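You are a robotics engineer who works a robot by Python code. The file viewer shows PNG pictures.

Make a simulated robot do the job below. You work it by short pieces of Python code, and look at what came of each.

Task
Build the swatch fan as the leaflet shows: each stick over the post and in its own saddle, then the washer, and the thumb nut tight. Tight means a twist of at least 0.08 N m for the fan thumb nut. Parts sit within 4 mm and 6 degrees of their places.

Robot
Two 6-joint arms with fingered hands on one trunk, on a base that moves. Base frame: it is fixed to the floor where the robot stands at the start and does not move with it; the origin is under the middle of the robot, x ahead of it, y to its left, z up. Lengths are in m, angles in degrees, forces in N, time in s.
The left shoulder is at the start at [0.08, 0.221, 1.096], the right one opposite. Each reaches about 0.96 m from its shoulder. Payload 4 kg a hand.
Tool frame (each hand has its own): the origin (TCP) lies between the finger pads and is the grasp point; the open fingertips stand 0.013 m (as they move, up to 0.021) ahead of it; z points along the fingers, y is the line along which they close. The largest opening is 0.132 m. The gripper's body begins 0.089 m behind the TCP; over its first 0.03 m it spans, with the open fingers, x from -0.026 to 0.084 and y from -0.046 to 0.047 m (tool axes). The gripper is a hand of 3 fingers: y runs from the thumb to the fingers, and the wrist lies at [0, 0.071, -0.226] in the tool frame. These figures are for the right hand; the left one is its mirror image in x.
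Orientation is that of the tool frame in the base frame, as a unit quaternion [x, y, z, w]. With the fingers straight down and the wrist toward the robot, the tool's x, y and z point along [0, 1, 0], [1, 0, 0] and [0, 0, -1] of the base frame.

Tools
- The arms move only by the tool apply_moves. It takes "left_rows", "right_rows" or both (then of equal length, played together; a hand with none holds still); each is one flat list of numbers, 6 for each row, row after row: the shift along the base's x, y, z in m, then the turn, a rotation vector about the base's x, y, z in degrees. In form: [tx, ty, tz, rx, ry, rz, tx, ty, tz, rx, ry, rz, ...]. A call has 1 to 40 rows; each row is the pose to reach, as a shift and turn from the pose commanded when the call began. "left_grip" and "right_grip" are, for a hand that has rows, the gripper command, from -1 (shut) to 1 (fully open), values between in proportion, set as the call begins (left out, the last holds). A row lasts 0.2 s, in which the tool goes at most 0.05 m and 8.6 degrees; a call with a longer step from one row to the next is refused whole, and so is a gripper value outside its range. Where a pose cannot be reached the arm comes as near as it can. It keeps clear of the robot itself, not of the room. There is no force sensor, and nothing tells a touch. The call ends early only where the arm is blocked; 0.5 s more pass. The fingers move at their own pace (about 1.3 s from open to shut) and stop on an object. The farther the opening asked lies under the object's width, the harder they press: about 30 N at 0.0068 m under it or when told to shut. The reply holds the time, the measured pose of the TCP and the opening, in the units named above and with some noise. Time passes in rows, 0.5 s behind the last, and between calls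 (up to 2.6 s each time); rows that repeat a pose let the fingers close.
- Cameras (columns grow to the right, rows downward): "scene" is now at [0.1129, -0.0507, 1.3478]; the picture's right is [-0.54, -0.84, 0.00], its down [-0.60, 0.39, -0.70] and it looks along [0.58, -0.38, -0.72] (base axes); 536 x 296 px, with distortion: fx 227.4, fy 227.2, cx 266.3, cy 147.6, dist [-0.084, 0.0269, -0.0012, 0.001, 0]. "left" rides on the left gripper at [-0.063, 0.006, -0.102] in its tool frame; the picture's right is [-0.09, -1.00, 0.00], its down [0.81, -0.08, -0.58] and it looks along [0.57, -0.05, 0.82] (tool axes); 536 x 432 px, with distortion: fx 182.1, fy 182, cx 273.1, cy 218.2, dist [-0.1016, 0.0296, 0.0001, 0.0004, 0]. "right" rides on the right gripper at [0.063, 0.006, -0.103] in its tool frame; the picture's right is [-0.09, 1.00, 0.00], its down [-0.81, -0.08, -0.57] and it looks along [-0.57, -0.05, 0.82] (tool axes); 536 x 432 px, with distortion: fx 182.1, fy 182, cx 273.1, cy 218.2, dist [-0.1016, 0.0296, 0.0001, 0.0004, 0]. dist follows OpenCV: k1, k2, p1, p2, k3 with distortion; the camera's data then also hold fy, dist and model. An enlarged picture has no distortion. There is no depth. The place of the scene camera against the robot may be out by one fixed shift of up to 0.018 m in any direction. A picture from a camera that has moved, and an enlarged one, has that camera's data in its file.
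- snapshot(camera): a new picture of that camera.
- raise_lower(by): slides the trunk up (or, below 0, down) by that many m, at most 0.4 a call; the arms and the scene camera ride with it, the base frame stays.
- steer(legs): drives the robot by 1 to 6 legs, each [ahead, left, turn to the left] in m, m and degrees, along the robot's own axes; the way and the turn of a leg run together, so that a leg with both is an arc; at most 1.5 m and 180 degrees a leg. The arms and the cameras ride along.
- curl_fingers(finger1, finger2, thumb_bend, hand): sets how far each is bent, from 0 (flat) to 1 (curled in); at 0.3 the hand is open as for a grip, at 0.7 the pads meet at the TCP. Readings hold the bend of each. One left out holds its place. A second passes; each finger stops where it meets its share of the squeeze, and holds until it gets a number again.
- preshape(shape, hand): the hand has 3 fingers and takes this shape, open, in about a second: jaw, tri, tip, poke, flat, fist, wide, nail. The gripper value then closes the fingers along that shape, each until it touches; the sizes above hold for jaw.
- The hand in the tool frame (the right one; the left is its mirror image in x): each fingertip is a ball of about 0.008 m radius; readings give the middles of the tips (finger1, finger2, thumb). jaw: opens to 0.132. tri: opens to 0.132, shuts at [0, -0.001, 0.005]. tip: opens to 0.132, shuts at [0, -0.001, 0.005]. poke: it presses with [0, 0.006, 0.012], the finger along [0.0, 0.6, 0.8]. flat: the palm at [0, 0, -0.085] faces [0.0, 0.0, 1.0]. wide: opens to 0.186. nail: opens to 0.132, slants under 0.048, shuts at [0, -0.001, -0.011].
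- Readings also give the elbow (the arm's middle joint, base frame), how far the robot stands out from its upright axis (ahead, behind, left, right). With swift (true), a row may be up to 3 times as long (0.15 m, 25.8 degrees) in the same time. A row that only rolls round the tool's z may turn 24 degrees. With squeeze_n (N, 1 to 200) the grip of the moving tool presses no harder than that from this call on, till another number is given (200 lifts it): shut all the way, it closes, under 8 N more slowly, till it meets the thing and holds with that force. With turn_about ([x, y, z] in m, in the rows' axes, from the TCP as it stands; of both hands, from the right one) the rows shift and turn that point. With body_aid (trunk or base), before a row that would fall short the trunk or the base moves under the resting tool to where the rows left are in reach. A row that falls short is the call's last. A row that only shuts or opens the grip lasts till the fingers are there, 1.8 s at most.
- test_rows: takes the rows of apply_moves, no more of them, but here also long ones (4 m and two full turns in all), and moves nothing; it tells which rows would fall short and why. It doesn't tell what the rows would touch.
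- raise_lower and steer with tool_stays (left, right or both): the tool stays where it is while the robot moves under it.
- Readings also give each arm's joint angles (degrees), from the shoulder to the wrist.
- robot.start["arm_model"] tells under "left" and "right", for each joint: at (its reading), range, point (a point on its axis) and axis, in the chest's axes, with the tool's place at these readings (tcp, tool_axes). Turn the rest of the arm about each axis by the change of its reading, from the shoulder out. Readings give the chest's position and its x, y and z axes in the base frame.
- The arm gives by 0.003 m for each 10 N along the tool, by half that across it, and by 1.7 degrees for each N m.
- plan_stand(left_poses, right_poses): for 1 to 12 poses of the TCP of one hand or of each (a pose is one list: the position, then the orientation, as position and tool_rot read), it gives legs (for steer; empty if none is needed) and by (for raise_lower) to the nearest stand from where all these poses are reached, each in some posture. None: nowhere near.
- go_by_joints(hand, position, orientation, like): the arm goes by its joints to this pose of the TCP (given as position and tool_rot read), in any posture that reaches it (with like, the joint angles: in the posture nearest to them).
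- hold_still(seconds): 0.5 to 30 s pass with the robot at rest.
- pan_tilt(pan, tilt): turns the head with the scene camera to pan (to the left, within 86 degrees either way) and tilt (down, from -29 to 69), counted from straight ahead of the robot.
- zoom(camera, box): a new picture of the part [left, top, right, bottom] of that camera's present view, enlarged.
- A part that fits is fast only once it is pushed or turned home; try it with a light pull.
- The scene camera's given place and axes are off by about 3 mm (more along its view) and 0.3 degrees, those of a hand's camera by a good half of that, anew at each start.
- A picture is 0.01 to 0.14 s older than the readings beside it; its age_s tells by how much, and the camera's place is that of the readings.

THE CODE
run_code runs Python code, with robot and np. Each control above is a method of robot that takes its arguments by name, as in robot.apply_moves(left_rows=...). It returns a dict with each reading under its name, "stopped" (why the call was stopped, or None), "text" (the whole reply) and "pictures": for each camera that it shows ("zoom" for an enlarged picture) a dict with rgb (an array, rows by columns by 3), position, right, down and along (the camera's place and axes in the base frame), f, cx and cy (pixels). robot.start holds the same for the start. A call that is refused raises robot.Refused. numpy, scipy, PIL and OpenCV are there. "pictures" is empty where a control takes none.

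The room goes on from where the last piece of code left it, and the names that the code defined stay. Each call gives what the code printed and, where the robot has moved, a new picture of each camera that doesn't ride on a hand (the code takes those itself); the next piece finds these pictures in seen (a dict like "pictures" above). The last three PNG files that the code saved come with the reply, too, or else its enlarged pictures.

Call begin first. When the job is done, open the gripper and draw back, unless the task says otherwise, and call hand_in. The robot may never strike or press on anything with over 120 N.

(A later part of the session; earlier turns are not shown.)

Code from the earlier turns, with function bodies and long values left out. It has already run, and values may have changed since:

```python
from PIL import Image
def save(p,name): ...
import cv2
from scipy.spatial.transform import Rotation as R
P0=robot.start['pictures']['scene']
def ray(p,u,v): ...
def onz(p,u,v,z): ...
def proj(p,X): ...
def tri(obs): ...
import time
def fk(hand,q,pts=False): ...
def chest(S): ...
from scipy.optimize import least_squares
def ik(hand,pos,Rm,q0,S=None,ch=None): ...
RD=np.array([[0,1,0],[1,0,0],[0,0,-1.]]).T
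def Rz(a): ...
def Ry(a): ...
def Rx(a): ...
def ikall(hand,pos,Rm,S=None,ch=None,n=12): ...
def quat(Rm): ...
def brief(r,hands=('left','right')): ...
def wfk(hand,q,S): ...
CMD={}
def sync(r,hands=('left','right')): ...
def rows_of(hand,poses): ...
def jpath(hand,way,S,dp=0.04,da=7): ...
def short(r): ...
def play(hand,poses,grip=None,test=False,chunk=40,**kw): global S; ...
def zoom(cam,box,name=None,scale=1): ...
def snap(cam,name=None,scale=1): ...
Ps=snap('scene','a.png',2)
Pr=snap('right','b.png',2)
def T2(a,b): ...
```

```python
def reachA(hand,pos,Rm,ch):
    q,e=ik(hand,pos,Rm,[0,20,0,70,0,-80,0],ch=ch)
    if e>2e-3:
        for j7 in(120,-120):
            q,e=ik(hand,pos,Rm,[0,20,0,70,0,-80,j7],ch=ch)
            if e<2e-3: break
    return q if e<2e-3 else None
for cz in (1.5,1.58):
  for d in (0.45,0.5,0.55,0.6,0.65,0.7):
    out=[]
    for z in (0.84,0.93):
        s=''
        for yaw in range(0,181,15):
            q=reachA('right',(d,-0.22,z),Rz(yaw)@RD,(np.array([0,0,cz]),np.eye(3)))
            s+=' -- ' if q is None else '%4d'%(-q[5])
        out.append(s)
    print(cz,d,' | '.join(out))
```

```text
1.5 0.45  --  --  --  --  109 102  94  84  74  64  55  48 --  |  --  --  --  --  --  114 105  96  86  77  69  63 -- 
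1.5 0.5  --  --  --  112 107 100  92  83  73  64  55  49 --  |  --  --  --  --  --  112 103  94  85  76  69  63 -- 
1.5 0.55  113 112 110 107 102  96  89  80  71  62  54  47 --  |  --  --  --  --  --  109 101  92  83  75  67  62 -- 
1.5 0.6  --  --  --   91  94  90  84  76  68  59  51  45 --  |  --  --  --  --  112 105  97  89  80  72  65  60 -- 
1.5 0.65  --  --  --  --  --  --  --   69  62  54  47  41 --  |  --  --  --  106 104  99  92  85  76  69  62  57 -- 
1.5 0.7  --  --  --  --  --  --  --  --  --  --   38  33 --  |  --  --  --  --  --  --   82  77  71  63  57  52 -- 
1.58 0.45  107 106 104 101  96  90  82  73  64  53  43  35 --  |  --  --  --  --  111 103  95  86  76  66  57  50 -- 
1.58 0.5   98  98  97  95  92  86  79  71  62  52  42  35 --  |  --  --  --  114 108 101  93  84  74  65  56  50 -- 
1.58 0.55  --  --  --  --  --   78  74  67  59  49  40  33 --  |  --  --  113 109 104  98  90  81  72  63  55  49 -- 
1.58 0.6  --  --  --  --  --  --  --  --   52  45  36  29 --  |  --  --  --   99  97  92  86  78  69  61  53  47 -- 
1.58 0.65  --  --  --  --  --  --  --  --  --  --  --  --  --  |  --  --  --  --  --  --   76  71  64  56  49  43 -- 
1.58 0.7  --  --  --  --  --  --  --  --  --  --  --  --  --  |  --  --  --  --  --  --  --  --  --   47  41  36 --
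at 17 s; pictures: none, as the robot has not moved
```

```python
print('counter',onz(Ps,0,131,0.9),onz(Ps,80,40,0.9),'kick',onz(Ps,100,135,0),onz(Ps,165,35,0))
r=robot.raise_lower(by=0.16); S=r; sync(r); brief(r)
ql=np.array(S['left_joint angles'])
way=[ql,np.array([10,25,0,95,0,-95,0]),np.array([15,0,0,120,0,-90,0])]
ps=jpath('left',way,S); print(np.array([p for p,_ in ps]))
print(robot.test_rows(left_rows=rows_of('left',ps))['text'])
```

```text
counter [1.0762 0.7211 0.9   ] [1.7098 0.4339 0.9   ] kick [1.8813 0.8208 0.    ] [ 3.3856 -0.048   0.    ]
left [0.7282 0.2198 0.9685] [0.685 0.686 0.174 0.173] w 0.1319 q [0.0, 37.0, 0.0, 55.8, 0.0, -104.2, 0.0]
right [ 0.5413 -0.6099  1.3432] [-0.475  0.784 -0.18   0.358] w 0.1323 q [55.8, 29.8, 0.0, 115.9, -137.3, 70.7, 0.5]
t 19.2 stopped None chest [0.0026, -0.0025, 1.499] [0.0016, 0.0006, -0.1]
[[0.7411 0.2404 0.9979]
 [0.7525 0.2626 1.0291]
 [0.7587 0.2846 1.0624]
 [0.7598 0.3058 1.0973]
 [0.7562 0.3253 1.1321]
 [0.7221 0.3444 1.142 ]
 [0.6845 0.3511 1.13  ]
 [0.6453 0.3559 1.1225]
 [0.6051 0.3586 1.1197]
 [0.6019 0.3588 1.1197]]
every row is in reach
left fingertips at the last pose, as now bent (base frame): [[0.632, 0.356, 1.19], [0.626, 0.379, 1.19], [0.58, 0.354, 1.05]]
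at 19 s; pictures: scene
```

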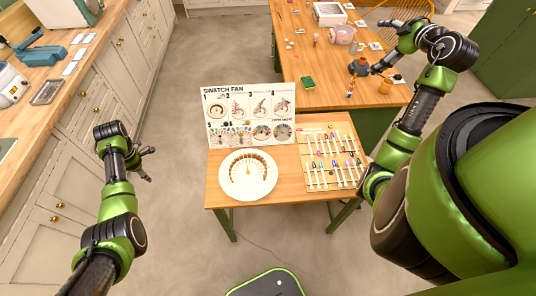

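```python
r=play('left',ps)
r=robot.steer(legs=[[0,0,-21.0]]); S=r; sync(r); brief(r)
r=robot.pan_tilt(pan=-25,tilt=40)
def hold(hand,grip=None,n=1,**kw):
    return play(hand,[CMD[hand]]*n,grip=grip,**kw)
ims=[]
for sh in('tip','nail','jaw'):
    r=robot.preshape(shape=sh,hand='right')
    r=hold('right',-0.87)
    print(sh,r['right_gripper_width'],r['right_fingertips'],r['right_bend'])
    p=snap('right'); ps_=snap('scene')
    uv=proj(ps_,np.array(r['right_position']))[0]
    z=zoom('scene',[uv[0]-45,uv[1]-30,uv[0]+45,uv[1]+30])
    ims.append(np.vstack([p['rgb'],z['rgb']]))
Image.fromarray(np.hstack(ims).astype(np.uint8)).save('a.png')
```

```text
left [0.6893 0.1168 1.1215] [0.611 0.545 0.384 0.426] w 0.1319 q [15.0, -0.7, 0.0, 121.4, -0.2, -90.4, 0.0]
right [ 0.2834 -0.7648  1.345 ] [-0.321  0.858 -0.243  0.319] w 0.1323 q [55.7, 30.0, 0.0, 115.8, -137.4, 70.7, 0.6]
t 24.4 stopped None chest [0.0033, -0.003, 1.4997] [-0.0031, 0.0019, -21.1]
tip 0.0089 [[0.0123, 0.0125, 0.0057], [-0.0126, 0.012, 0.0054], [-0.0003, -0.0122, 0.0041]] [0.68, 0.68, 0.68]
nail 0.0089 [[0.0115, 0.0118, -0.011], [-0.012, 0.012, -0.0111], [-0.0004, -0.0121, -0.0121]] [0.73, 0.73, 0.55]
jaw 0.0086 [[0.0119, 0.0118, 0.0048], [-0.0125, 0.012, 0.0051], [0.0, -0.0133, 0.0035]] [0.68, 0.68, 0.68]
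at 37 s; pictures: scene, a.png
```

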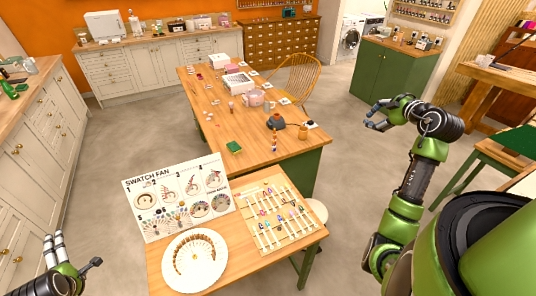

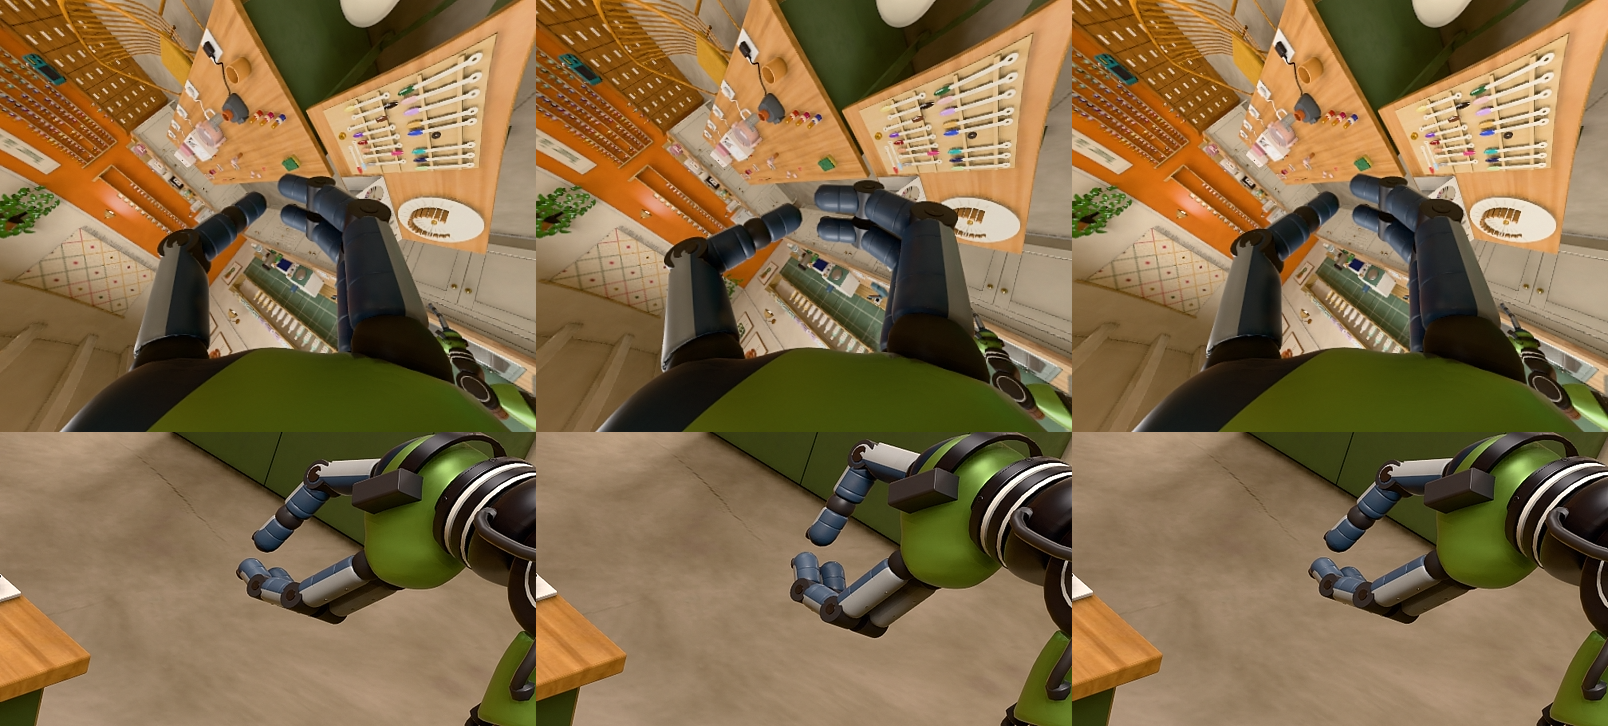

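```python
HT=-21.0
RT=Rz(HT)
def W(a,b,z): return RT@np.array([a,b,z],float)
def TB(p): return RT.T@np.array(p,float)
def RW(psi,tilt=0): return RT@Rz(psi)@RD@Ry(tilt)
r=robot.preshape(shape='jaw',hand='right')
r=robot.steer(legs=[[0.08,0,0]]); S=r; sync(r); brief(r)
for tg in [(0.60,-0.33,0.98),(0.62,-0.35,1.0)]:
    q=reachA('right',W(*tg),RW(100),chest(S)); print(q)
q=reachA('right',W(0.60,-0.40,1.02),RW(120),chest(S)); print(q)
try:
    r=robot.go_by_joints(hand='right',position=W(0.60,-0.40,1.02).tolist(),orientation=quat(RW(120)),like=q.tolist()); brief(r); S=r; sync(r)
except robot.Refused as e: print(e)
```

```text
left [0.7597 0.0876 1.1226] [0.611 0.544 0.384 0.427] w 0.1319 q [15.0, -0.8, 0.0, 121.5, -0.2, -90.4, 0.0]
right [ 0.353  -0.793   1.3449] [-0.321  0.858 -0.244  0.319] w 0.131 q [55.8, 29.9, 0.0, 115.8, -137.3, 70.7, 0.4]
t 40.1 stopped None chest [0.0744, -0.0306, 1.4998] [0.0737, -0.0289, -21.1]
[   4.6585    8.9414    0.       98.9414  -38.5708  -94.5294 -112.9092]
[   6.9464   12.8914    0.       97.1224  -38.076   -94.8585 -115.9384]
[  15.5323    9.2849    0.      105.4173  -26.7884  -84.4351 -140.6431]
left [0.7617 0.0883 1.1226] [0.611 0.545 0.384 0.427] w 0.1319 q [15.0, -0.8, 0.0, 121.5, -0.2, -90.4, -0.1]
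right [ 0.4164 -0.5876  1.0214] [-0.077  0.997  0.001  0.   ] w 0.131 q [15.8, 8.9, 0.0, 106.5, -26.5, -84.9, -140.9]
t 44.8 stopped None chest [0.0768, -0.0299, 1.5001] [0.0737, -0.029, -21.1]
at 45 s; pictures: scene
```

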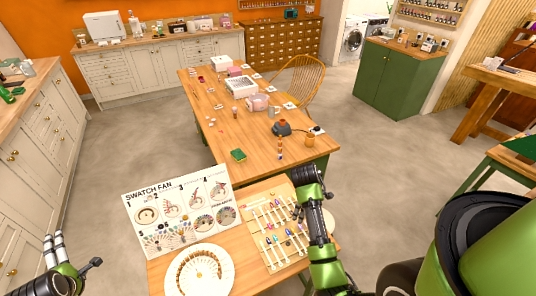

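```python
CMD['right']=(W(0.60,-0.40,1.02),RW(120))
r=robot.pan_tilt(pan=-5,tilt=62)
pp=[snap('right') for i in range(8)]
print(np.array([p['position'] for p in pp])); print(np.array([p['along'] for p in pp]))
rr=[robot.hold_still(seconds=0.5) for i in range(8)]
print(np.array([x['right_position'] for x in rr])); print(np.array([x['right_tool_rot'] for x in rr])); print(np.array([x['right_joint angles'] for x in rr]));print(np.array([x['chest position'] for x in rr]))
print(CMD['right'][0],quat(CMD['right'][1]))
p=snap('right','a.png',2); print(p['position'])
```

```text
[[ 0.3537 -0.5922  1.1223]
 [ 0.3537 -0.5922  1.1223]
 [ 0.3537 -0.5922  1.1223]
 [ 0.3537 -0.5922  1.1223]
 [ 0.3537 -0.5922  1.1223]
 [ 0.3537 -0.5922  1.1223]
 [ 0.3537 -0.5922  1.1223]
 [ 0.3537 -0.5922  1.1223]]
[[ 0.5741  0.038  -0.8179]
 [ 0.5741  0.038  -0.8179]
 [ 0.5741  0.038  -0.8179]
 [ 0.5741  0.038  -0.8179]
 [ 0.5741  0.038  -0.8179]
 [ 0.5741  0.038  -0.8179]
 [ 0.5741  0.038  -0.8179]
 [ 0.5741  0.038  -0.8179]]
[[ 0.4164 -0.5878  1.0214]
 [ 0.4164 -0.5878  1.0214]
 [ 0.4164 -0.5878  1.0214]
 [ 0.4164 -0.5878  1.0214]
 [ 0.4164 -0.5878  1.0214]
 [ 0.4164 -0.5878  1.0214]
 [ 0.4164 -0.5878  1.0214]
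 [ 0.4164 -0.5878  1.0214]]
[[-0.077  0.997  0.     0.   ]
 [-0.077  0.997  0.     0.   ]
 [-0.077  0.997  0.     0.   ]
 [-0.077  0.997  0.     0.   ]
 [-0.077  0.997  0.     0.   ]
 [-0.077  0.997  0.     0.   ]
 [-0.077  0.997  0.     0.   ]
 [-0.077  0.997  0.     0.   ]]
[[  15.8    8.9    0.   106.5  -26.5  -84.9 -140.9]
 [  15.8    8.9    0.   106.5  -26.5  -84.9 -140.9]
 [  15.8    8.9    0.   106.5  -26.5  -84.9 -140.9]
 [  15.8    8.9    0.   106.5  -26.5  -84.9 -140.9]
 [  15.8    8.9    0.   106.5  -26.5  -84.9 -140.9]
 [  15.8    8.9    0.   106.5  -26.5  -84.9 -140.9]
 [  15.8    8.9    0.   106.5  -26.5  -84.9 -140.9]
 [  15.8    8.9    0.   106.5  -26.5  -84.9 -140.9]]
[[ 0.0768 -0.0299  1.5001]
 [ 0.0768 -0.0299  1.5001]
 [ 0.0768 -0.0299  1.5001]
 [ 0.0768 -0.0299  1.5001]
 [ 0.0768 -0.0299  1.5001]
 [ 0.0768 -0.0299  1.5001]
 [ 0.0768 -0.0299  1.5001]
 [ 0.0768 -0.0299  1.5001]]
[ 0.4168 -0.5885  1.02  ] [-0.07845909572784482, 0.996917333733128, 0.0, 0.0]
[ 0.3537 -0.5922  1.1224]
at 50 s; pictures: scene, a.png
```

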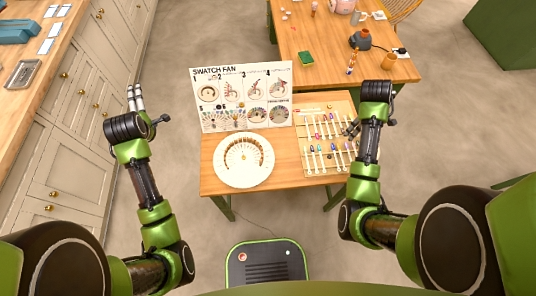

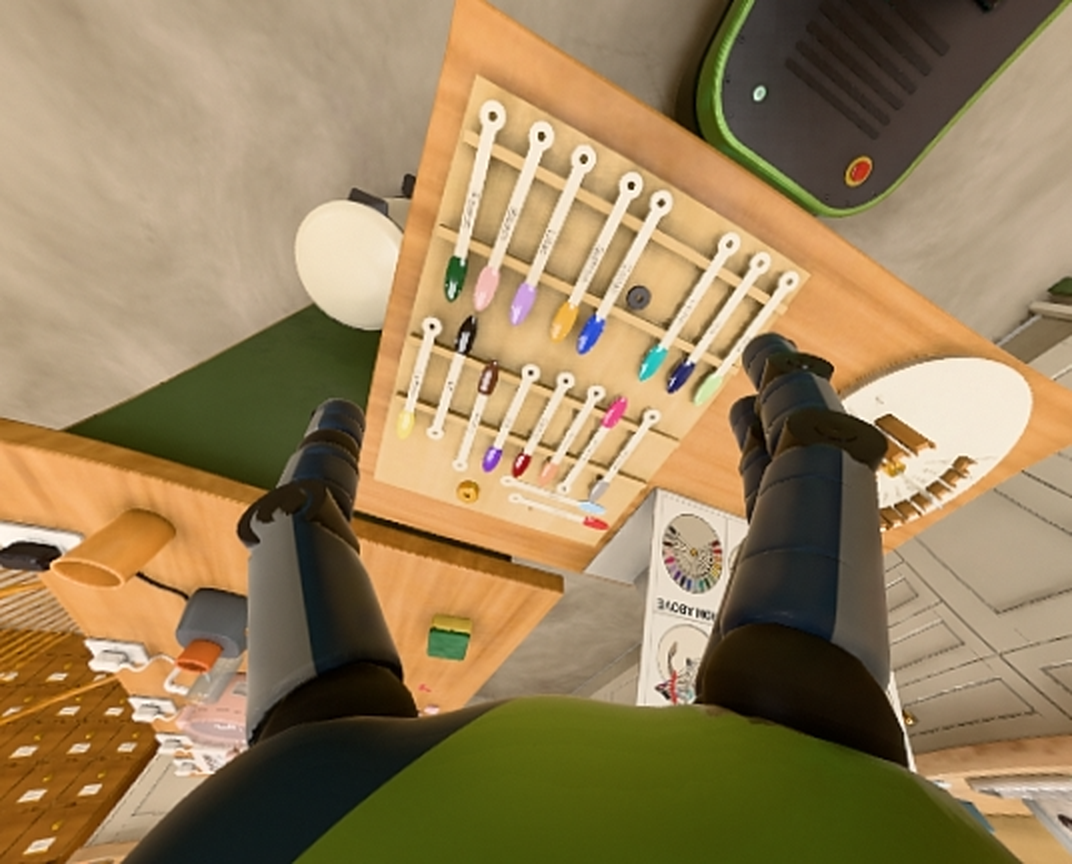

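```python
def interp(p0,R0,p1,R1,dp=0.03,da=6):
    rv=R.from_matrix(R1@R0.T).as_rotvec()
    n=int(max(1,np.ceil(np.linalg.norm(p1-p0)/dp),np.ceil(np.degrees(np.linalg.norm(rv))/da)))
    return [(p0+(p1-p0)*k/n,R.from_rotvec(rv*k/n).as_matrix()@R0) for k in range(1,n+1)]
def move(hand,p=None,Rm=None,dp=0.03,da=6,grip=None,test=True,settle=1,**kw):
    p0,R0=CMD[hand]; p=p0 if p is None else np.array(p,float); Rm=R0 if Rm is None else Rm
    ps=interp(p0,R0,p,Rm,dp,da)+[(p,Rm)]*settle
    return play(hand,ps,grip=grip,test=test,chunk=25 if da>4 else 40,**kw)
def shift(hand,d,**kw): return move(hand,CMD[hand][0]+np.array(d,float),**kw)
rough=dict(Forest=((492,115),(452,300)),Blush=((541,135),(483,310)),Lilac=((583,159),(517,324)),Saffron=((630,186),(557,340)),Cobalt=((661,203),(582,353)),
 Lagoon=((729,243),(644,380)),Ink=((760,263),(671,392)),Sage=((789,281),(697,403)),Lemon=((432,326),(402,437)),Jet=((435,434),(472,316)),Cocoa=((460,465),(493,361)),
 Iris=((531,372),(486,471)),Garnet=((565,381),(516,477)),Apricot=((596,393),(545,480)),Fuchsia=((565,489),(624,397)),Pebble=((652,416),(592,502)),Mist=((508,481),(605,509)),Poppy=((516,498),(608,526)))
ST={}
for n,(a,b) in rough.items():
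    A=onz(p,a[0]/2,a[1]/2,0.832);B=onz(p,b[0]/2,b[1]/2,0.832); ST[n]=[A,B]
    d=TB(B-A); print(n,TB(A),round(np.linalg.norm(d),4),round(np.degrees(np.arctan2(d[1],d[0])),1))
NUT=onz(p,468/2,490/2,0.835);WASH=onz(p,638/2,297/2,0.828);print(TB(NUT),TB(WASH))
LAST={}
def look(cam,X,half=45,name=None,scale=1,base=None):
    b=base if base is not None else snap(cam)
    u,v=proj(b,X)[0]; H,Wd=b['rgb'].shape[:2]; hv=half*H/Wd
    u=np.clip(u,half,Wd-half); v=np.clip(v,hv,H-hv)
    return zoom(cam,[u-half,v-hv,u+half,v+hv],name,scale)
def mont(ps,name,cols=3,scale=1):
    ims=[np.asarray(p['rgb'] if isinstance(p,dict) else p).astype(np.uint8) for p in ps]
    h=max(i.shape[0] for i in ims);w=max(i.shape[1] for i in ims)
    rows=-(-len(ims)//cols); out=np.zeros((rows*h,min(cols,len(ims))*w,3),np.uint8)
    for k,i in enumerate(ims): out[k//cols*h:k//cols*h+i.shape[0],k%cols*w:k%cols*w+i.shape[1]]=i
    if scale!=1: out=cv2.resize(out,None,fx=scale,fy=scale,interpolation=cv2.INTER_AREA if scale<1 else cv2.INTER_CUBIC)
    Image.fromarray(out).save(name)
zs=[look('right',X,30,base=p) for X in [ST['Lilac'][0],ST['Lilac'][1]*.8+ST['Lilac'][0]*.2,WASH,NUT,ST['Poppy'][0]*.5+ST['Poppy'][1]*.5,ST['Garnet'][0]]]
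print([z['f'] for z in zs]); mont(zs,'a.png')
```

```text
Forest [ 0.5174 -0.4741  0.832 ] 0.1226 5.6
Blush [ 0.5144 -0.4418  0.832 ] 0.1228 2.2
Lilac [ 0.5148 -0.4113  0.832 ] 0.1219 1.5
Saffron [ 0.5149 -0.3752  0.832 ] 0.1206 1.1
Cobalt [ 0.5143 -0.3504  0.832 ] 0.1227 0.8
Lagoon [ 0.5135 -0.2904  0.832 ] 0.1228 1.6
Ink [ 0.5137 -0.2595  0.832 ] 0.1223 0.9
Sage [ 0.5133 -0.229   0.832 ] 0.1218 0.3
Lemon [ 0.6662 -0.4711  0.832 ] 0.1214 0.4
Jet [ 0.7703 -0.4408  0.832 ] 0.1251 -178.7
Cocoa [ 0.798  -0.4068  0.832 ] 0.1233 -176.3
Iris [ 0.6711 -0.381   0.832 ] 0.1233 0.7
Garnet [ 0.6666 -0.3502  0.832 ] 0.1224 1.2
Apricot [ 0.6657 -0.3195  0.832 ] 0.1145 0.7
Fuchsia [ 0.7831 -0.2927  0.832 ] 0.1245 -179.3
Pebble [ 0.665  -0.2591  0.832 ] 0.1237 1.4
Mist [ 0.7979 -0.3534  0.832 ] 0.1165 92.7
Poppy [ 0.8179 -0.3362  0.832 ] 0.1172 90.8
[ 0.8257 -0.389   0.835 ] [ 0.5775 -0.3293  0.828 ]
[1396.7, 1546.8, 1511.1, 1583.8, 1598.4, 1609.1]
at 50 s; pictures: a.png
```

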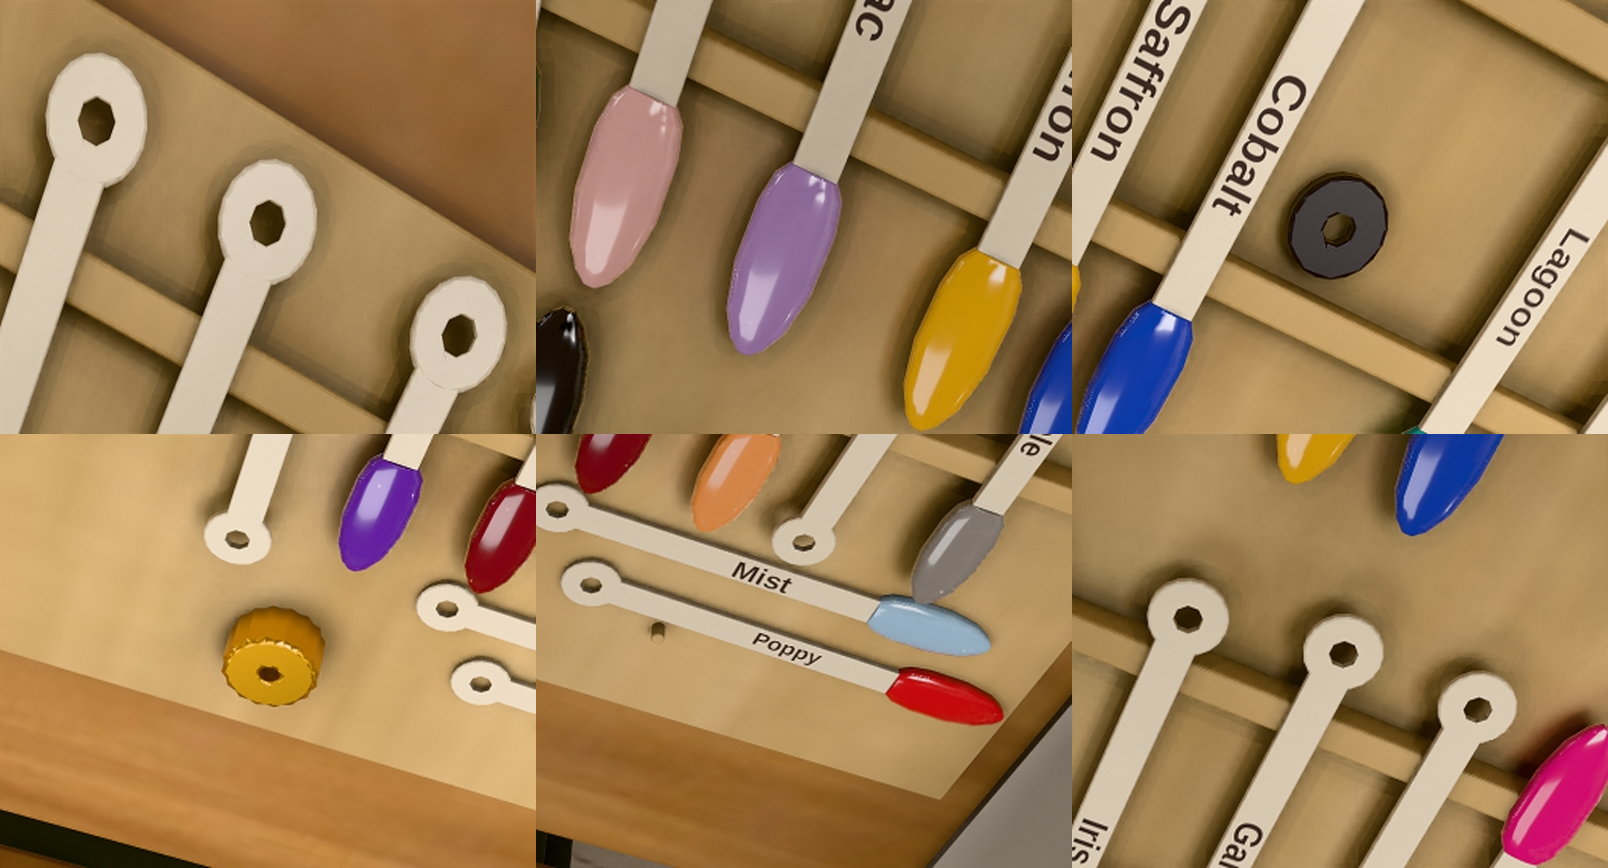

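```python
print({k:v for k,v in zs[0].items() if k!='rgb'})
def ortho(p,C,ex,ey,nx,ny,res):
    # patch centred on C; columns along ex, rows along -ey
    gx,gy=np.meshgrid((np.arange(nx)-(nx-1)/2)*res,-(np.arange(ny)-(ny-1)/2)*res)
    X=np.array(C)+gx.reshape(-1,1)*ex+gy.reshape(-1,1)*ey
    uv=proj(p,X).astype(np.float32).reshape(ny,nx,2)
    return cv2.remap(np.asarray(p['rgb']).astype(np.uint8),uv[...,0],uv[...,1],cv2.INTER_CUBIC)
EX=np.array([1.,0,0]);EY=np.array([0,1.,0]);EZ=np.array([0,0,1.])
from scipy import ndimage as ndi
def findhole(p,C,search=0.007,ex=EX,ey=EY,dbg=None):
    res=1e-4; n=int(2*(search+0.011)/res)|1
    o=ortho(p,C,ex,ey,n,n,res); f=cv2.GaussianBlur(o.astype(np.float32),(0,0),1.0)
    w=f.min(2)
    yy,xx=np.mgrid[-100:101,-100:101]; rr=np.hypot(xx,yy)
    T=np.zeros((201,201),np.float32); a=(rr>35)&(rr<70); h=rr<22; out=(rr>85)&(rr<100)
    T[a]=1/a.sum(); T[h]=-.5/h.sum(); T[out]=-.5/out.sum()
    m=cv2.matchTemplate(w,T,cv2.TM_CCORR); j,i=np.unravel_index(m.argmax(),m.shape); cx,cy=i+100,j+100
    Y,Xg=np.mgrid[:n,:n]; rr=np.hypot(Xg-cx,Y-cy)
    col=np.median(f[(rr>38)&(rr<62)],0); d=np.linalg.norm(f-col,axis=2)
    th=max(22,min(45,0.35*np.percentile(d[rr<22],50)))
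    lab,k=ndi.label((d>th)&(rr<45))
    if k==0: return None
    sz=ndi.sum(np.ones_like(lab),lab,range(1,k+1)); mk=lab==(np.argmax(sz)+1)
    hull=cv2.convexHull(np.argwhere(mk)[:,::-1].astype(np.int32)); M=cv2.moments(hull)
    if M['m00']<1: return None
    hx,hy=M['m10']/M['m00'],M['m01']/M['m00']
    X=np.array(C)+(hx-(n-1)/2)*res*ex-(hy-(n-1)/2)*res*ey
    if dbg is not None:
        o=o.copy(); cv2.polylines(o,[hull],True,(255,0,0),1); cv2.circle(o,(int(round(hx)),int(round(hy))),80,(0,160,0),1); dbg.append(o)
    return dict(X=X,uv=proj(p,X)[0],d=2*np.sqrt(M['m00']/np.pi)*res,score=float(m.max()))
def fingers_mask_ok(b,X):
    u,v=proj(b,X)[0]
    return 25<u<510 and 20<v<335 and not(110<u<200 and v>185) and not (350<u<460 and v>155)
OBS=[]
def survey(tag):
    b=snap('right'); dbg=[]
    for n,(A,B) in ST.items():
        if not fingers_mask_ok(b,A): continue
        z=look('right',A,30,base=b); h=findhole(z,A,dbg=dbg)
        if h is None: continue
        OBS.append(dict(tag=tag,n=n,p={k:v for k,v in z.items() if k!='rgb'},uv=h['uv'],d=h['d'],score=h['score'],cmd=CMD['right'],meas=(np.array(S['right_position']),R.from_quat(S['right_tool_rot']).as_matrix())))
    return dbg
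S=rr[-1]
dbg=survey(0); mont(dbg,'a.png',6,0.6); print([(o['n'],round(o['d']*1e3,2),round(o['score'])) for o in OBS])
```

```text
{'position': array([ 0.3537, -0.5922,  1.1224]), 'right': array([-0.062 ,  0.998 ,  0.0029]), 'down': array([0.8165, 0.0491, 0.5754]), 'along': array([ 0.5741,  0.038 , -0.8179]), 'f': 1396.7, 'cx': 116.3, 'cy': 1348.0, 'age_s': 0.027}
[('Forest', np.float64(5.82), 135), ('Blush', np.float64(5.89), 140), ('Lilac', np.float64(5.9), 131), ('Saffron', np.float64(5.9), 125), ('Cobalt', np.float64(5.94), 130), ('Lagoon', np.float64(5.9), 128), ('Ink', np.float64(5.86), 120), ('Sage', np.float64(5.84), 115), ('Lemon', np.float64(5.88), 121), ('Jet', np.float64(5.92), 111), ('Cocoa', np.float64(5.92), 102), ('Iris', np.float64(5.87), 139), ('Garnet', np.float64(5.89), 145), ('Apricot', np.float64(5.86), 129), ('Fuchsia', np.float64(5.89), 103), ('Pebble', np.float64(5.87), 122), ('Mist', np.float64(5.69), 107), ('Poppy', np.float64(5.7), 114)]
at 50 s; pictures: a.png
```

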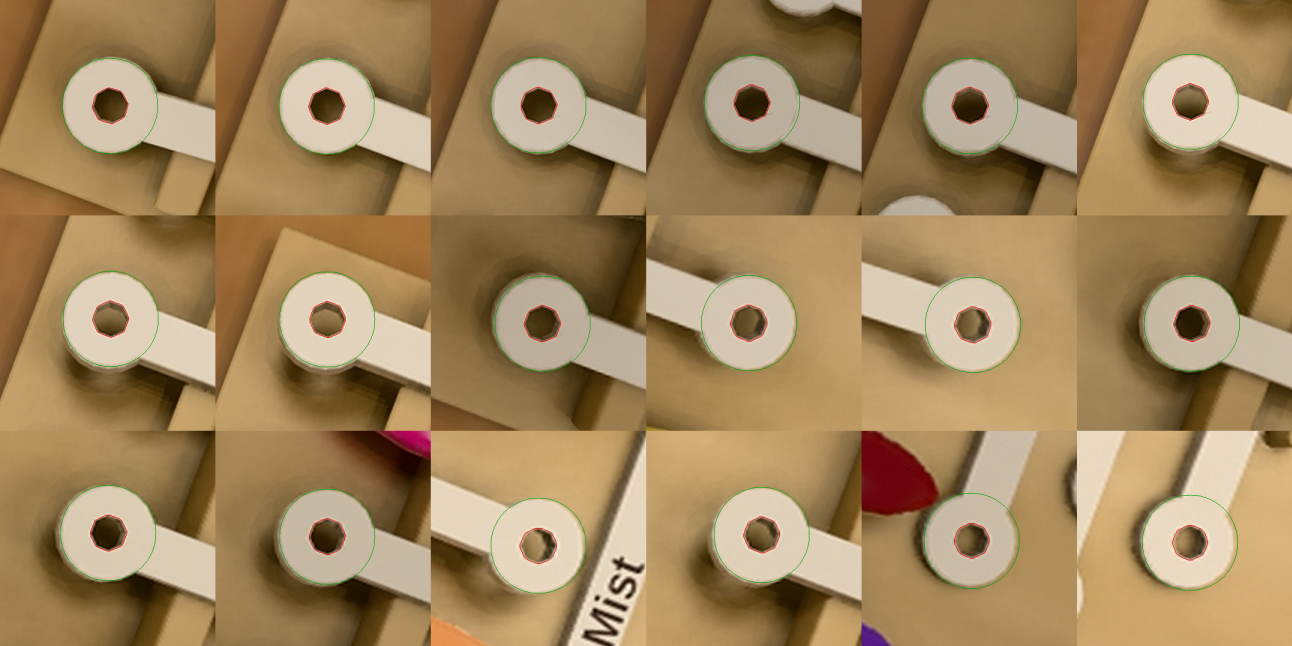

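```python
views=[((0.62,-0.42,0.93),100),((0.62,-0.28,0.93),100),((0.72,-0.36,0.95),110),((0.70,-0.34,0.93),135),((0.58,-0.30,0.95),150),((0.55,-0.40,0.93),110)]
for k,(t,psi) in enumerate(views):
    q=reachA('right',W(*t),RW(psi),chest(S)); print(t,psi,q)
    if q is None: continue
    r=move('right',W(*t),RW(psi),settle=2)
    dbg=survey(k+1); print(len(dbg),np.array(r['right_position'])-CMD['right'][0])
mont(dbg,'a.png',6,0.4)
```

```text
(0.62, -0.42, 0.93) 100 [  15.6709   13.4253    0.       84.6863  -35.8943  -80.2083 -115.4869]
17 [ 0.0007 -0.0008  0.0008]
(0.62, -0.28, 0.93) 100 [  -1.7557   10.5392    0.       88.5663  -39.4706  -91.5611 -102.4353]
12 [ 0.0019 -0.0019  0.0005]
(0.72, -0.36, 0.95) 110 [   7.2779   25.7804    0.       69.9942  -35.6719  -77.3769 -115.4137]
10 [ 0.0014 -0.0009  0.0012]
(0.7, -0.34, 0.93) 135 [   7.5472   17.8951    0.       78.5822  -25.3119  -65.0334 -138.6057]
12 [-0.0006  0.0004  0.0012]
(0.58, -0.3, 0.95) 150 [   6.5175   -2.2419    0.      107.3696  -15.7656  -68.2975 -155.9069]
12 [0.0005 0.0003 0.0013]
(0.55, -0.4, 0.93) 110 [  16.6668    0.5815    0.      100.925   -31.7915  -76.9635 -126.58  ]
15 [-0.0009  0.0011  0.001 ]
at 60 s; pictures: scene, a.png
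```

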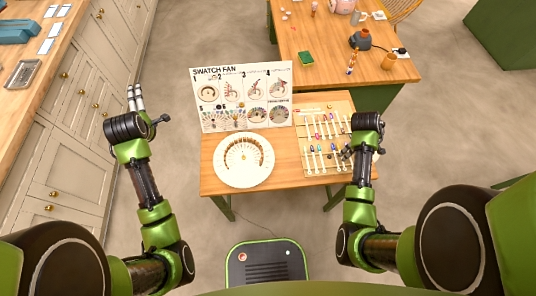

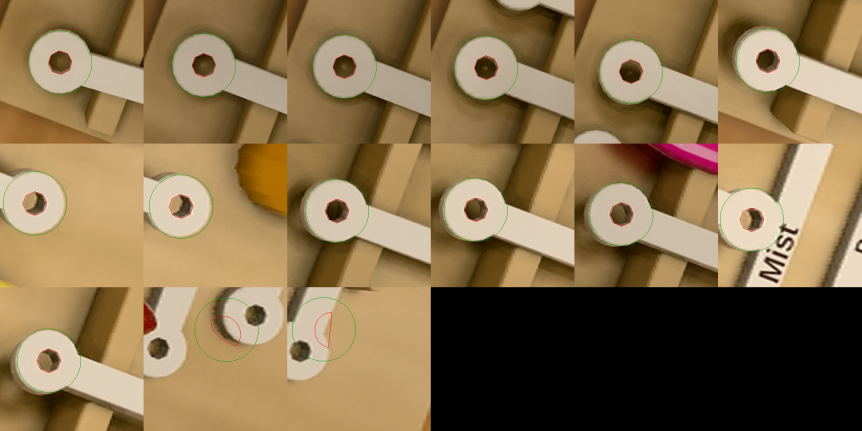

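```python
def campose(p): 
    M=np.array([p['right'],p['down'],p['along']]).T
    U,_,Vt=np.linalg.svd(M); return np.array(p['position']),U@Vt
# nominal mount
for tag in range(7):
    o=[o for o in OBS if o['tag']==tag][0]; c,M=campose(o['p']); pm,Rm_=o['meas']
    print(tag,Rm_.T@(c-pm),np.degrees(R.from_matrix(Rm_.T@M).as_rotvec()), 'vs cmd',o['cmd'][1].T@(c-o['cmd'][0]),np.degrees(R.from_matrix(o['cmd'][1].T@M).as_rotvec()))
good=[o for o in OBS if o['score']>80 and 0.005<o['d']<0.0066]
print(len(good),len(OBS))
names=list(ST); tags=sorted({o['tag'] for o in good})
cam0={t:campose([o for o in good if o['tag']==t][0]['p']) for t in tags}
def nrm(o): p=o['p']; return np.array([(o['uv'][0]-p['cx'])/p['f'],(o['uv'][1]-p['cy'])/p['f']])
def ba_res(x,prior=True):
    Pn=x[:54].reshape(18,3); m=x[54:60]; V=x[60:].reshape(-1,6); out=[]
    cams={}
    for k,t in enumerate(tags):
        c,M=cam0[t]; cams[t]=(c+M@m[:3]+V[k,:3],R.from_rotvec(V[k,3:]).as_matrix()@M@R.from_rotvec(m[3:]).as_matrix())
    for o in good:
        c,M=cams[o['tag']]; y=M.T@(Pn[names.index(o['n'])]-c); out+=list((y[:2]/y[2]-nrm(o))/0.0004)
    if prior: out+=list(m[:3]/0.002)+list(m[3:]/0.003)+list((V[:,:3]/0.0007).ravel())+list((V[:,3:]/0.002).ravel())
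    return np.array(out)
x0=np.r_[np.array([ST[n][0] for n in names]).ravel(),np.zeros(6+6*len(tags))]
s=least_squares(ba_res,x0,loss='soft_l1',x_scale=1e-3); x=s.x
e=ba_res(x,False); print('rms',np.sqrt((e**2).mean()),np.abs(e).max())
for n,P in zip(names,x[:54].reshape(18,3)): print(n,TB(P))
print('mount',x[54:57]*1e3,np.degrees(x[57:60])); V=x[60:].reshape(-1,6); print(np.c_[V[:,:3]*1e3,np.degrees(V[:,3:])])
```

```text
0 [ 0.0626  0.0053 -0.101 ] [-26.6803 -28.9932  92.0261] vs cmd [ 0.0629  0.0062 -0.1024] [-26.6489 -29.0441  92.1865]
1 [ 0.0642  0.0065 -0.104 ] [-26.5494 -29.0888  91.9128] vs cmd [ 0.0633  0.0056 -0.1048] [-26.6219 -28.998   91.972 ]
2 [ 0.0638  0.0061 -0.1055] [-26.475 -29.017  91.941] vs cmd [ 0.0615  0.0049 -0.106 ] [-26.3727 -29.1557  92.0333]
3 [ 0.0635  0.0069 -0.1024] [-26.4913 -29.0029  92.1417] vs cmd [ 0.0625  0.006  -0.1033] [-26.676  -29.1835  92.1356]
4 [ 0.0615  0.0052 -0.1019] [-26.5645 -29.0694  92.1646] vs cmd [ 0.0616  0.0058 -0.1032] [-26.4713 -28.9962  92.2847]
5 [ 0.063   0.0064 -0.1029] [-26.3879 -29.2248  91.9475] vs cmd [ 0.0622  0.0058 -0.1044] [-26.586  -28.8654  92.188 ]
6 [ 0.0639  0.0045 -0.1028] [-26.5501 -29.099   92.1237] vs cmd [ 0.0646  0.0061 -0.1039] [-26.2788 -29.2038  92.098 ]
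89 96
rms 0.2877276403945509 0.7349233426168222
Forest [ 0.5167 -0.4755  0.8171]
Blush [ 0.5136 -0.4413  0.8172]
Lilac [ 0.5135 -0.4092  0.8172]
Saffron [ 0.5131 -0.3709  0.8173]
Cobalt [ 0.5131 -0.345   0.8174]
Lagoon [ 0.5127 -0.2808  0.8176]
Ink [ 0.5126 -0.2488  0.8176]
Sage [ 0.5124 -0.2166  0.8176]
Lemon [ 0.6742 -0.4725  0.8171]
Jet [ 0.7827 -0.4409  0.8168]
Cocoa [ 0.8135 -0.4047  0.8168]
Iris [ 0.6798 -0.3771  0.8171]
Garnet [ 0.6735 -0.3442  0.8173]
Apricot [ 0.6734 -0.3121  0.8173]
Fuchsia [ 0.7973 -0.2855  0.8172]
Pebble [ 0.673  -0.2479  0.8174]
Mist [ 0.8222 -0.3458  0.8068]
Poppy [ 0.8444 -0.3272  0.807 ]
mount [0.5685 0.5551 0.3438] [-0.0306  0.0687 -0.0491]
[[-0.1121 -0.0637  1.2309 -0.0062  0.0073 -0.0371]
 [ 0.1986 -0.2487 -0.919  -0.016   0.0704 -0.0147]
 [ 0.0031 -0.1012 -1.2714  0.0368 -0.032  -0.0137]
 [-0.4127 -0.2413  0.8267  0.0288 -0.0322  0.0228]
 [-0.1219  0.0278 -0.2246 -0.0494  0.0408  0.0452]
 [ 0.0604  0.0443 -0.0902  0.068  -0.034  -0.0058]
 [ 0.3772  0.9069  0.3751 -0.0271 -0.0153  0.0409]]
at 60 s; pictures: none, as the robot has not moved
```

```python
m=x[54:60]
for k,t in enumerate(tags):
    c,M=cam0[t]; c2=c+M@m[:3]+V[k,:3]; M2=R.from_rotvec(V[k,3:]).as_matrix()@M@R.from_rotvec(m[3:]).as_matrix()
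    o=[o for o in good if o['tag']==t][0]
    print(t,'cmd',o['cmd'][1].T@(c2-o['cmd'][0])*1e3,np.degrees(R.from_matrix(o['cmd'][1].T@M2).as_rotvec()),'meas',o['meas'][1].T@(c2-o['meas'][0])*1e3)
# BA with commanded poses as prior
MT0=np.array([0.063,0.006,-0.103]); MR0=R.from_rotvec(np.radians([-26.53,-29.07,92.04])).as_matrix()
cmdp={t:[o for o in good if o['tag']==t][0]['cmd'] for t in tags}
cam0b=dict(cam0)
for t in tags: cam0[t]=(cmdp[t][0]+cmdp[t][1]@MT0,cmdp[t][1]@MR0)
s2=least_squares(ba_res,x,loss='soft_l1',x_scale=1e-3); x2=s2.x
print(s.cost,s2.cost,'mount',x2[54:57]*1e3,np.degrees(x2[57:60])); V2=x2[60:].reshape(-1,6); print(np.c_[V2[:,:3]*1e3,np.degrees(V2[:,3:])])
print(np.array([TB(P) for P in x2[:54].reshape(18,3)])[[0,7,8,15,17]])
```

```text
0 cmd [  62.3283    6.6289 -103.6707] [-26.6926 -29.0345  92.1481] meas [  62.0513    5.7399 -102.2707]
1 cmd [  62.396     5.9096 -103.9199] [-26.604  -28.9566  91.9137] meas [  63.2544    6.7514 -103.0945]
2 cmd [  60.8253    5.3436 -104.7647] [-26.483  -29.1263  91.9823] meas [  63.0733    6.4935 -104.2901]
3 cmd [  62.1858    6.28   -104.167 ] [-26.7894 -29.1589  92.0442] meas [  63.2272    7.1099 -103.2205]
4 cmd [  61.0089    6.4177 -103.0129] [-26.4722 -28.9429  92.1678] meas [  60.8579    5.7846 -101.6916]
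5 cmd [  61.4281    6.2588 -104.3484] [-26.7269 -28.8761  92.1187] meas [  62.2428    6.9506 -102.8921]
6 cmd [  63.5743    7.5249 -104.3102] [-26.3405 -29.2055  91.974 ] meas [  62.8389    5.9576 -103.2118]
12.81891157146944 18.867808931096512 mount [-0.2976  1.1725  0.7598] [-0.1085  0.122  -0.0428]
[[-0.2322  0.2226 -0.4977  0.0578 -0.0374 -0.0654]
 [-0.0274 -0.3265 -0.151   0.0351  0.0129  0.1685]
 [ 0.8142 -1.3812  0.7145 -0.0978 -0.032   0.0398]
 [-0.1489  0.0421  0.3009  0.059  -0.2162  0.007 ]
 [ 0.5742  0.3408 -0.8742 -0.0609  0.0879 -0.073 ]
 [ 0.0293 -0.2057  0.191   0.0785  0.0608  0.0072]
 [-1.2487  0.92    0.1418 -0.2467  0.0442  0.0124]]
[[ 0.5182 -0.4759  0.8162]
 [ 0.5133 -0.2175  0.8171]
 [ 0.6754 -0.4726  0.8166]
 [ 0.6737 -0.2483  0.8172]
 [ 0.845  -0.3272  0.8069]]
at 60 s; pictures: none, as the robot has not moved
```

```python
for n,P in zip(names,x[:54].reshape(18,3)):
    d=ST[n][1]-ST[n][0]; ST[n]=[P.copy(),P+d*1.05]
MT=MT0+MR0@x2[54:57]*0  # nominal
MOUNT=x[54:60].copy()
r=move('right',W(0.55,-0.35,1.0),RW(130))
r=move('right',W(0.62,0.06,0.99),RW(150),settle=2); brief(r,('right',))
B1=snap('right','a.png',2)
```

```text
right [ 0.6016 -0.167   0.9906] [-0.333  0.943  0.    -0.002] w 0.131 q [-38.7, 21.1, 0.0, 84.3, -36.9, -88.7, -116.2]
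t 65.0 stopped None chest [0.0779, -0.0297, 1.4995] [0.0737, -0.029, -21.1]
at 65 s; pictures: scene, a.png
```

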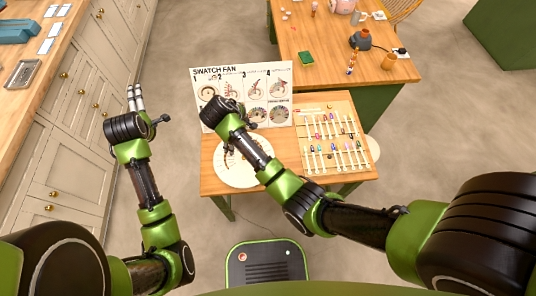

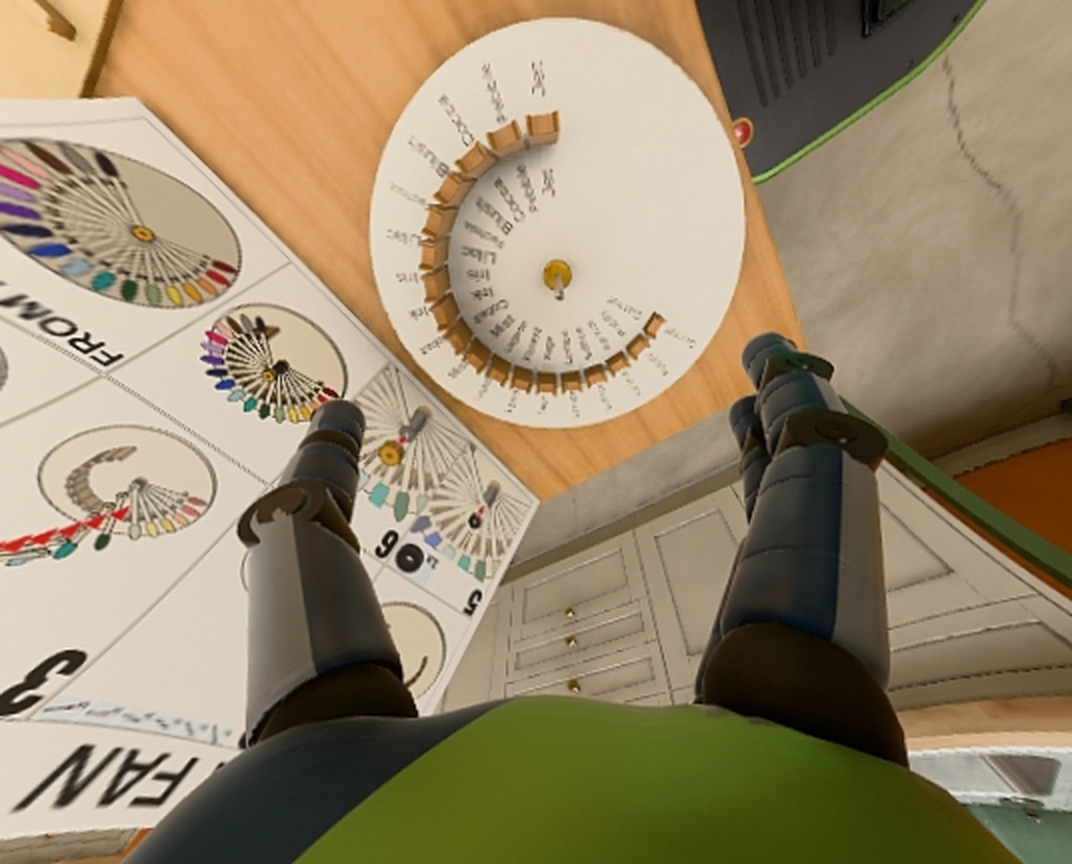

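```python
C0=onz(B1,557/2,274/2,0.82); print(TB(C0))
def hires(cam,box,zf=4,b=None):
    # mosaic of zooms, as one undistorted picture; box in pixels of the plain view
    b=b or snap(cam); H,Wd=b['rgb'].shape[:2]; f=b['f']*zf
    M=np.array([b['right'],b['down'],b['along']])
    cs=[]
    for u,v in[(box[0],box[1]),(box[2],box[1]),(box[0],box[3]),(box[2],box[3])]:
        y=M@ray(b,u,v)[1]; cs.append(y[:2]/y[2])
    cs=np.array(cs); lo=cs.min(0);hi=cs.max(0); w,h=((hi-lo)*f).astype(int)
    out=np.zeros((h,w,3),np.float32); wt=np.zeros((h,w),np.float32)
    bw,bh=Wd/zf,H/zf
    nu=max(1,int(np.ceil((box[2]-box[0])/(bw*.85))));nv=max(1,int(np.ceil((box[3]-box[1])/(bh*.85))))
    cx,cy=-lo[0]*f,-lo[1]*f
    for i in range(nu):
        for j in range(nv):
            u=box[0]+(box[2]-box[0])*(i+.5)/nu;v=box[1]+(box[3]-box[1])*(j+.5)/nv
            u=np.clip(u,bw/2,Wd-bw/2);v=np.clip(v,bh/2,H-bh/2)
            z=zoom(cam,[u-bw/2,v-bh/2,u+bw/2,v+bh/2]); k=f/z['f']
            A=np.array([[k,0,cx-k*z['cx']],[0,k,cy-k*z['cy']]])
            im=np.asarray(z['rgb']).astype(np.float32); hh,ww=im.shape[:2]
            m=np.minimum.outer(np.minimum(np.arange(hh),np.arange(hh)[::-1]),np.minimum(np.arange(ww),np.arange(ww)[::-1])).astype(np.float32)
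            m=cv2.warpAffine(m,A,(w,h)); out+=cv2.warpAffine(im,A,(w,h),flags=cv2.INTER_CUBIC)*m[...,None]; wt+=m
    P={k:b[k] for k in('position','right','down','along')}; P.update(rgb=np.clip(out/np.maximum(wt,1e-3)[...,None],0,255).astype(np.uint8),f=f,cx=cx,cy=cy)
    return P
def boxof(b,X,m=4):
    uv=proj(b,X);H,Wd=b['rgb'].shape[:2]; return [max(0,uv[:,0].min()-m),max(0,uv[:,1].min()-m),min(Wd,uv[:,0].max()+m),min(H,uv[:,1].max()+m)]
circ=lambda C,r,z:[np.array([C[0]+r*np.cos(a),C[1]+r*np.sin(a),z]) for a in np.linspace(0,6.28,24)]
BV=[]
for t,psi in[((0.62,0.06,0.99),150),((0.56,-0.03,0.94),150),((0.62,0.06,0.94),175)]:
    r=move('right',W(*t),RW(psi),settle=2); b=snap('right')
    t0=time.time(); BV.append(hires('right',boxof(b,circ(C0,0.095,0.81)+circ(C0,0.085,0.86)),5,b)); print(time.time()-t0,BV[-1]['rgb'].shape)
for k,nm in enumerate('abc'): save(BV[k],nm+'.png')
```

```text
[0.6091 0.0543 0.82  ]
3.863722085952759 (848, 795, 3)
2.16672945022583 (668, 699, 3)
4.079712390899658 (997, 969, 3)
at 69 s; pictures: scene, a.png, b.png, c.png
```

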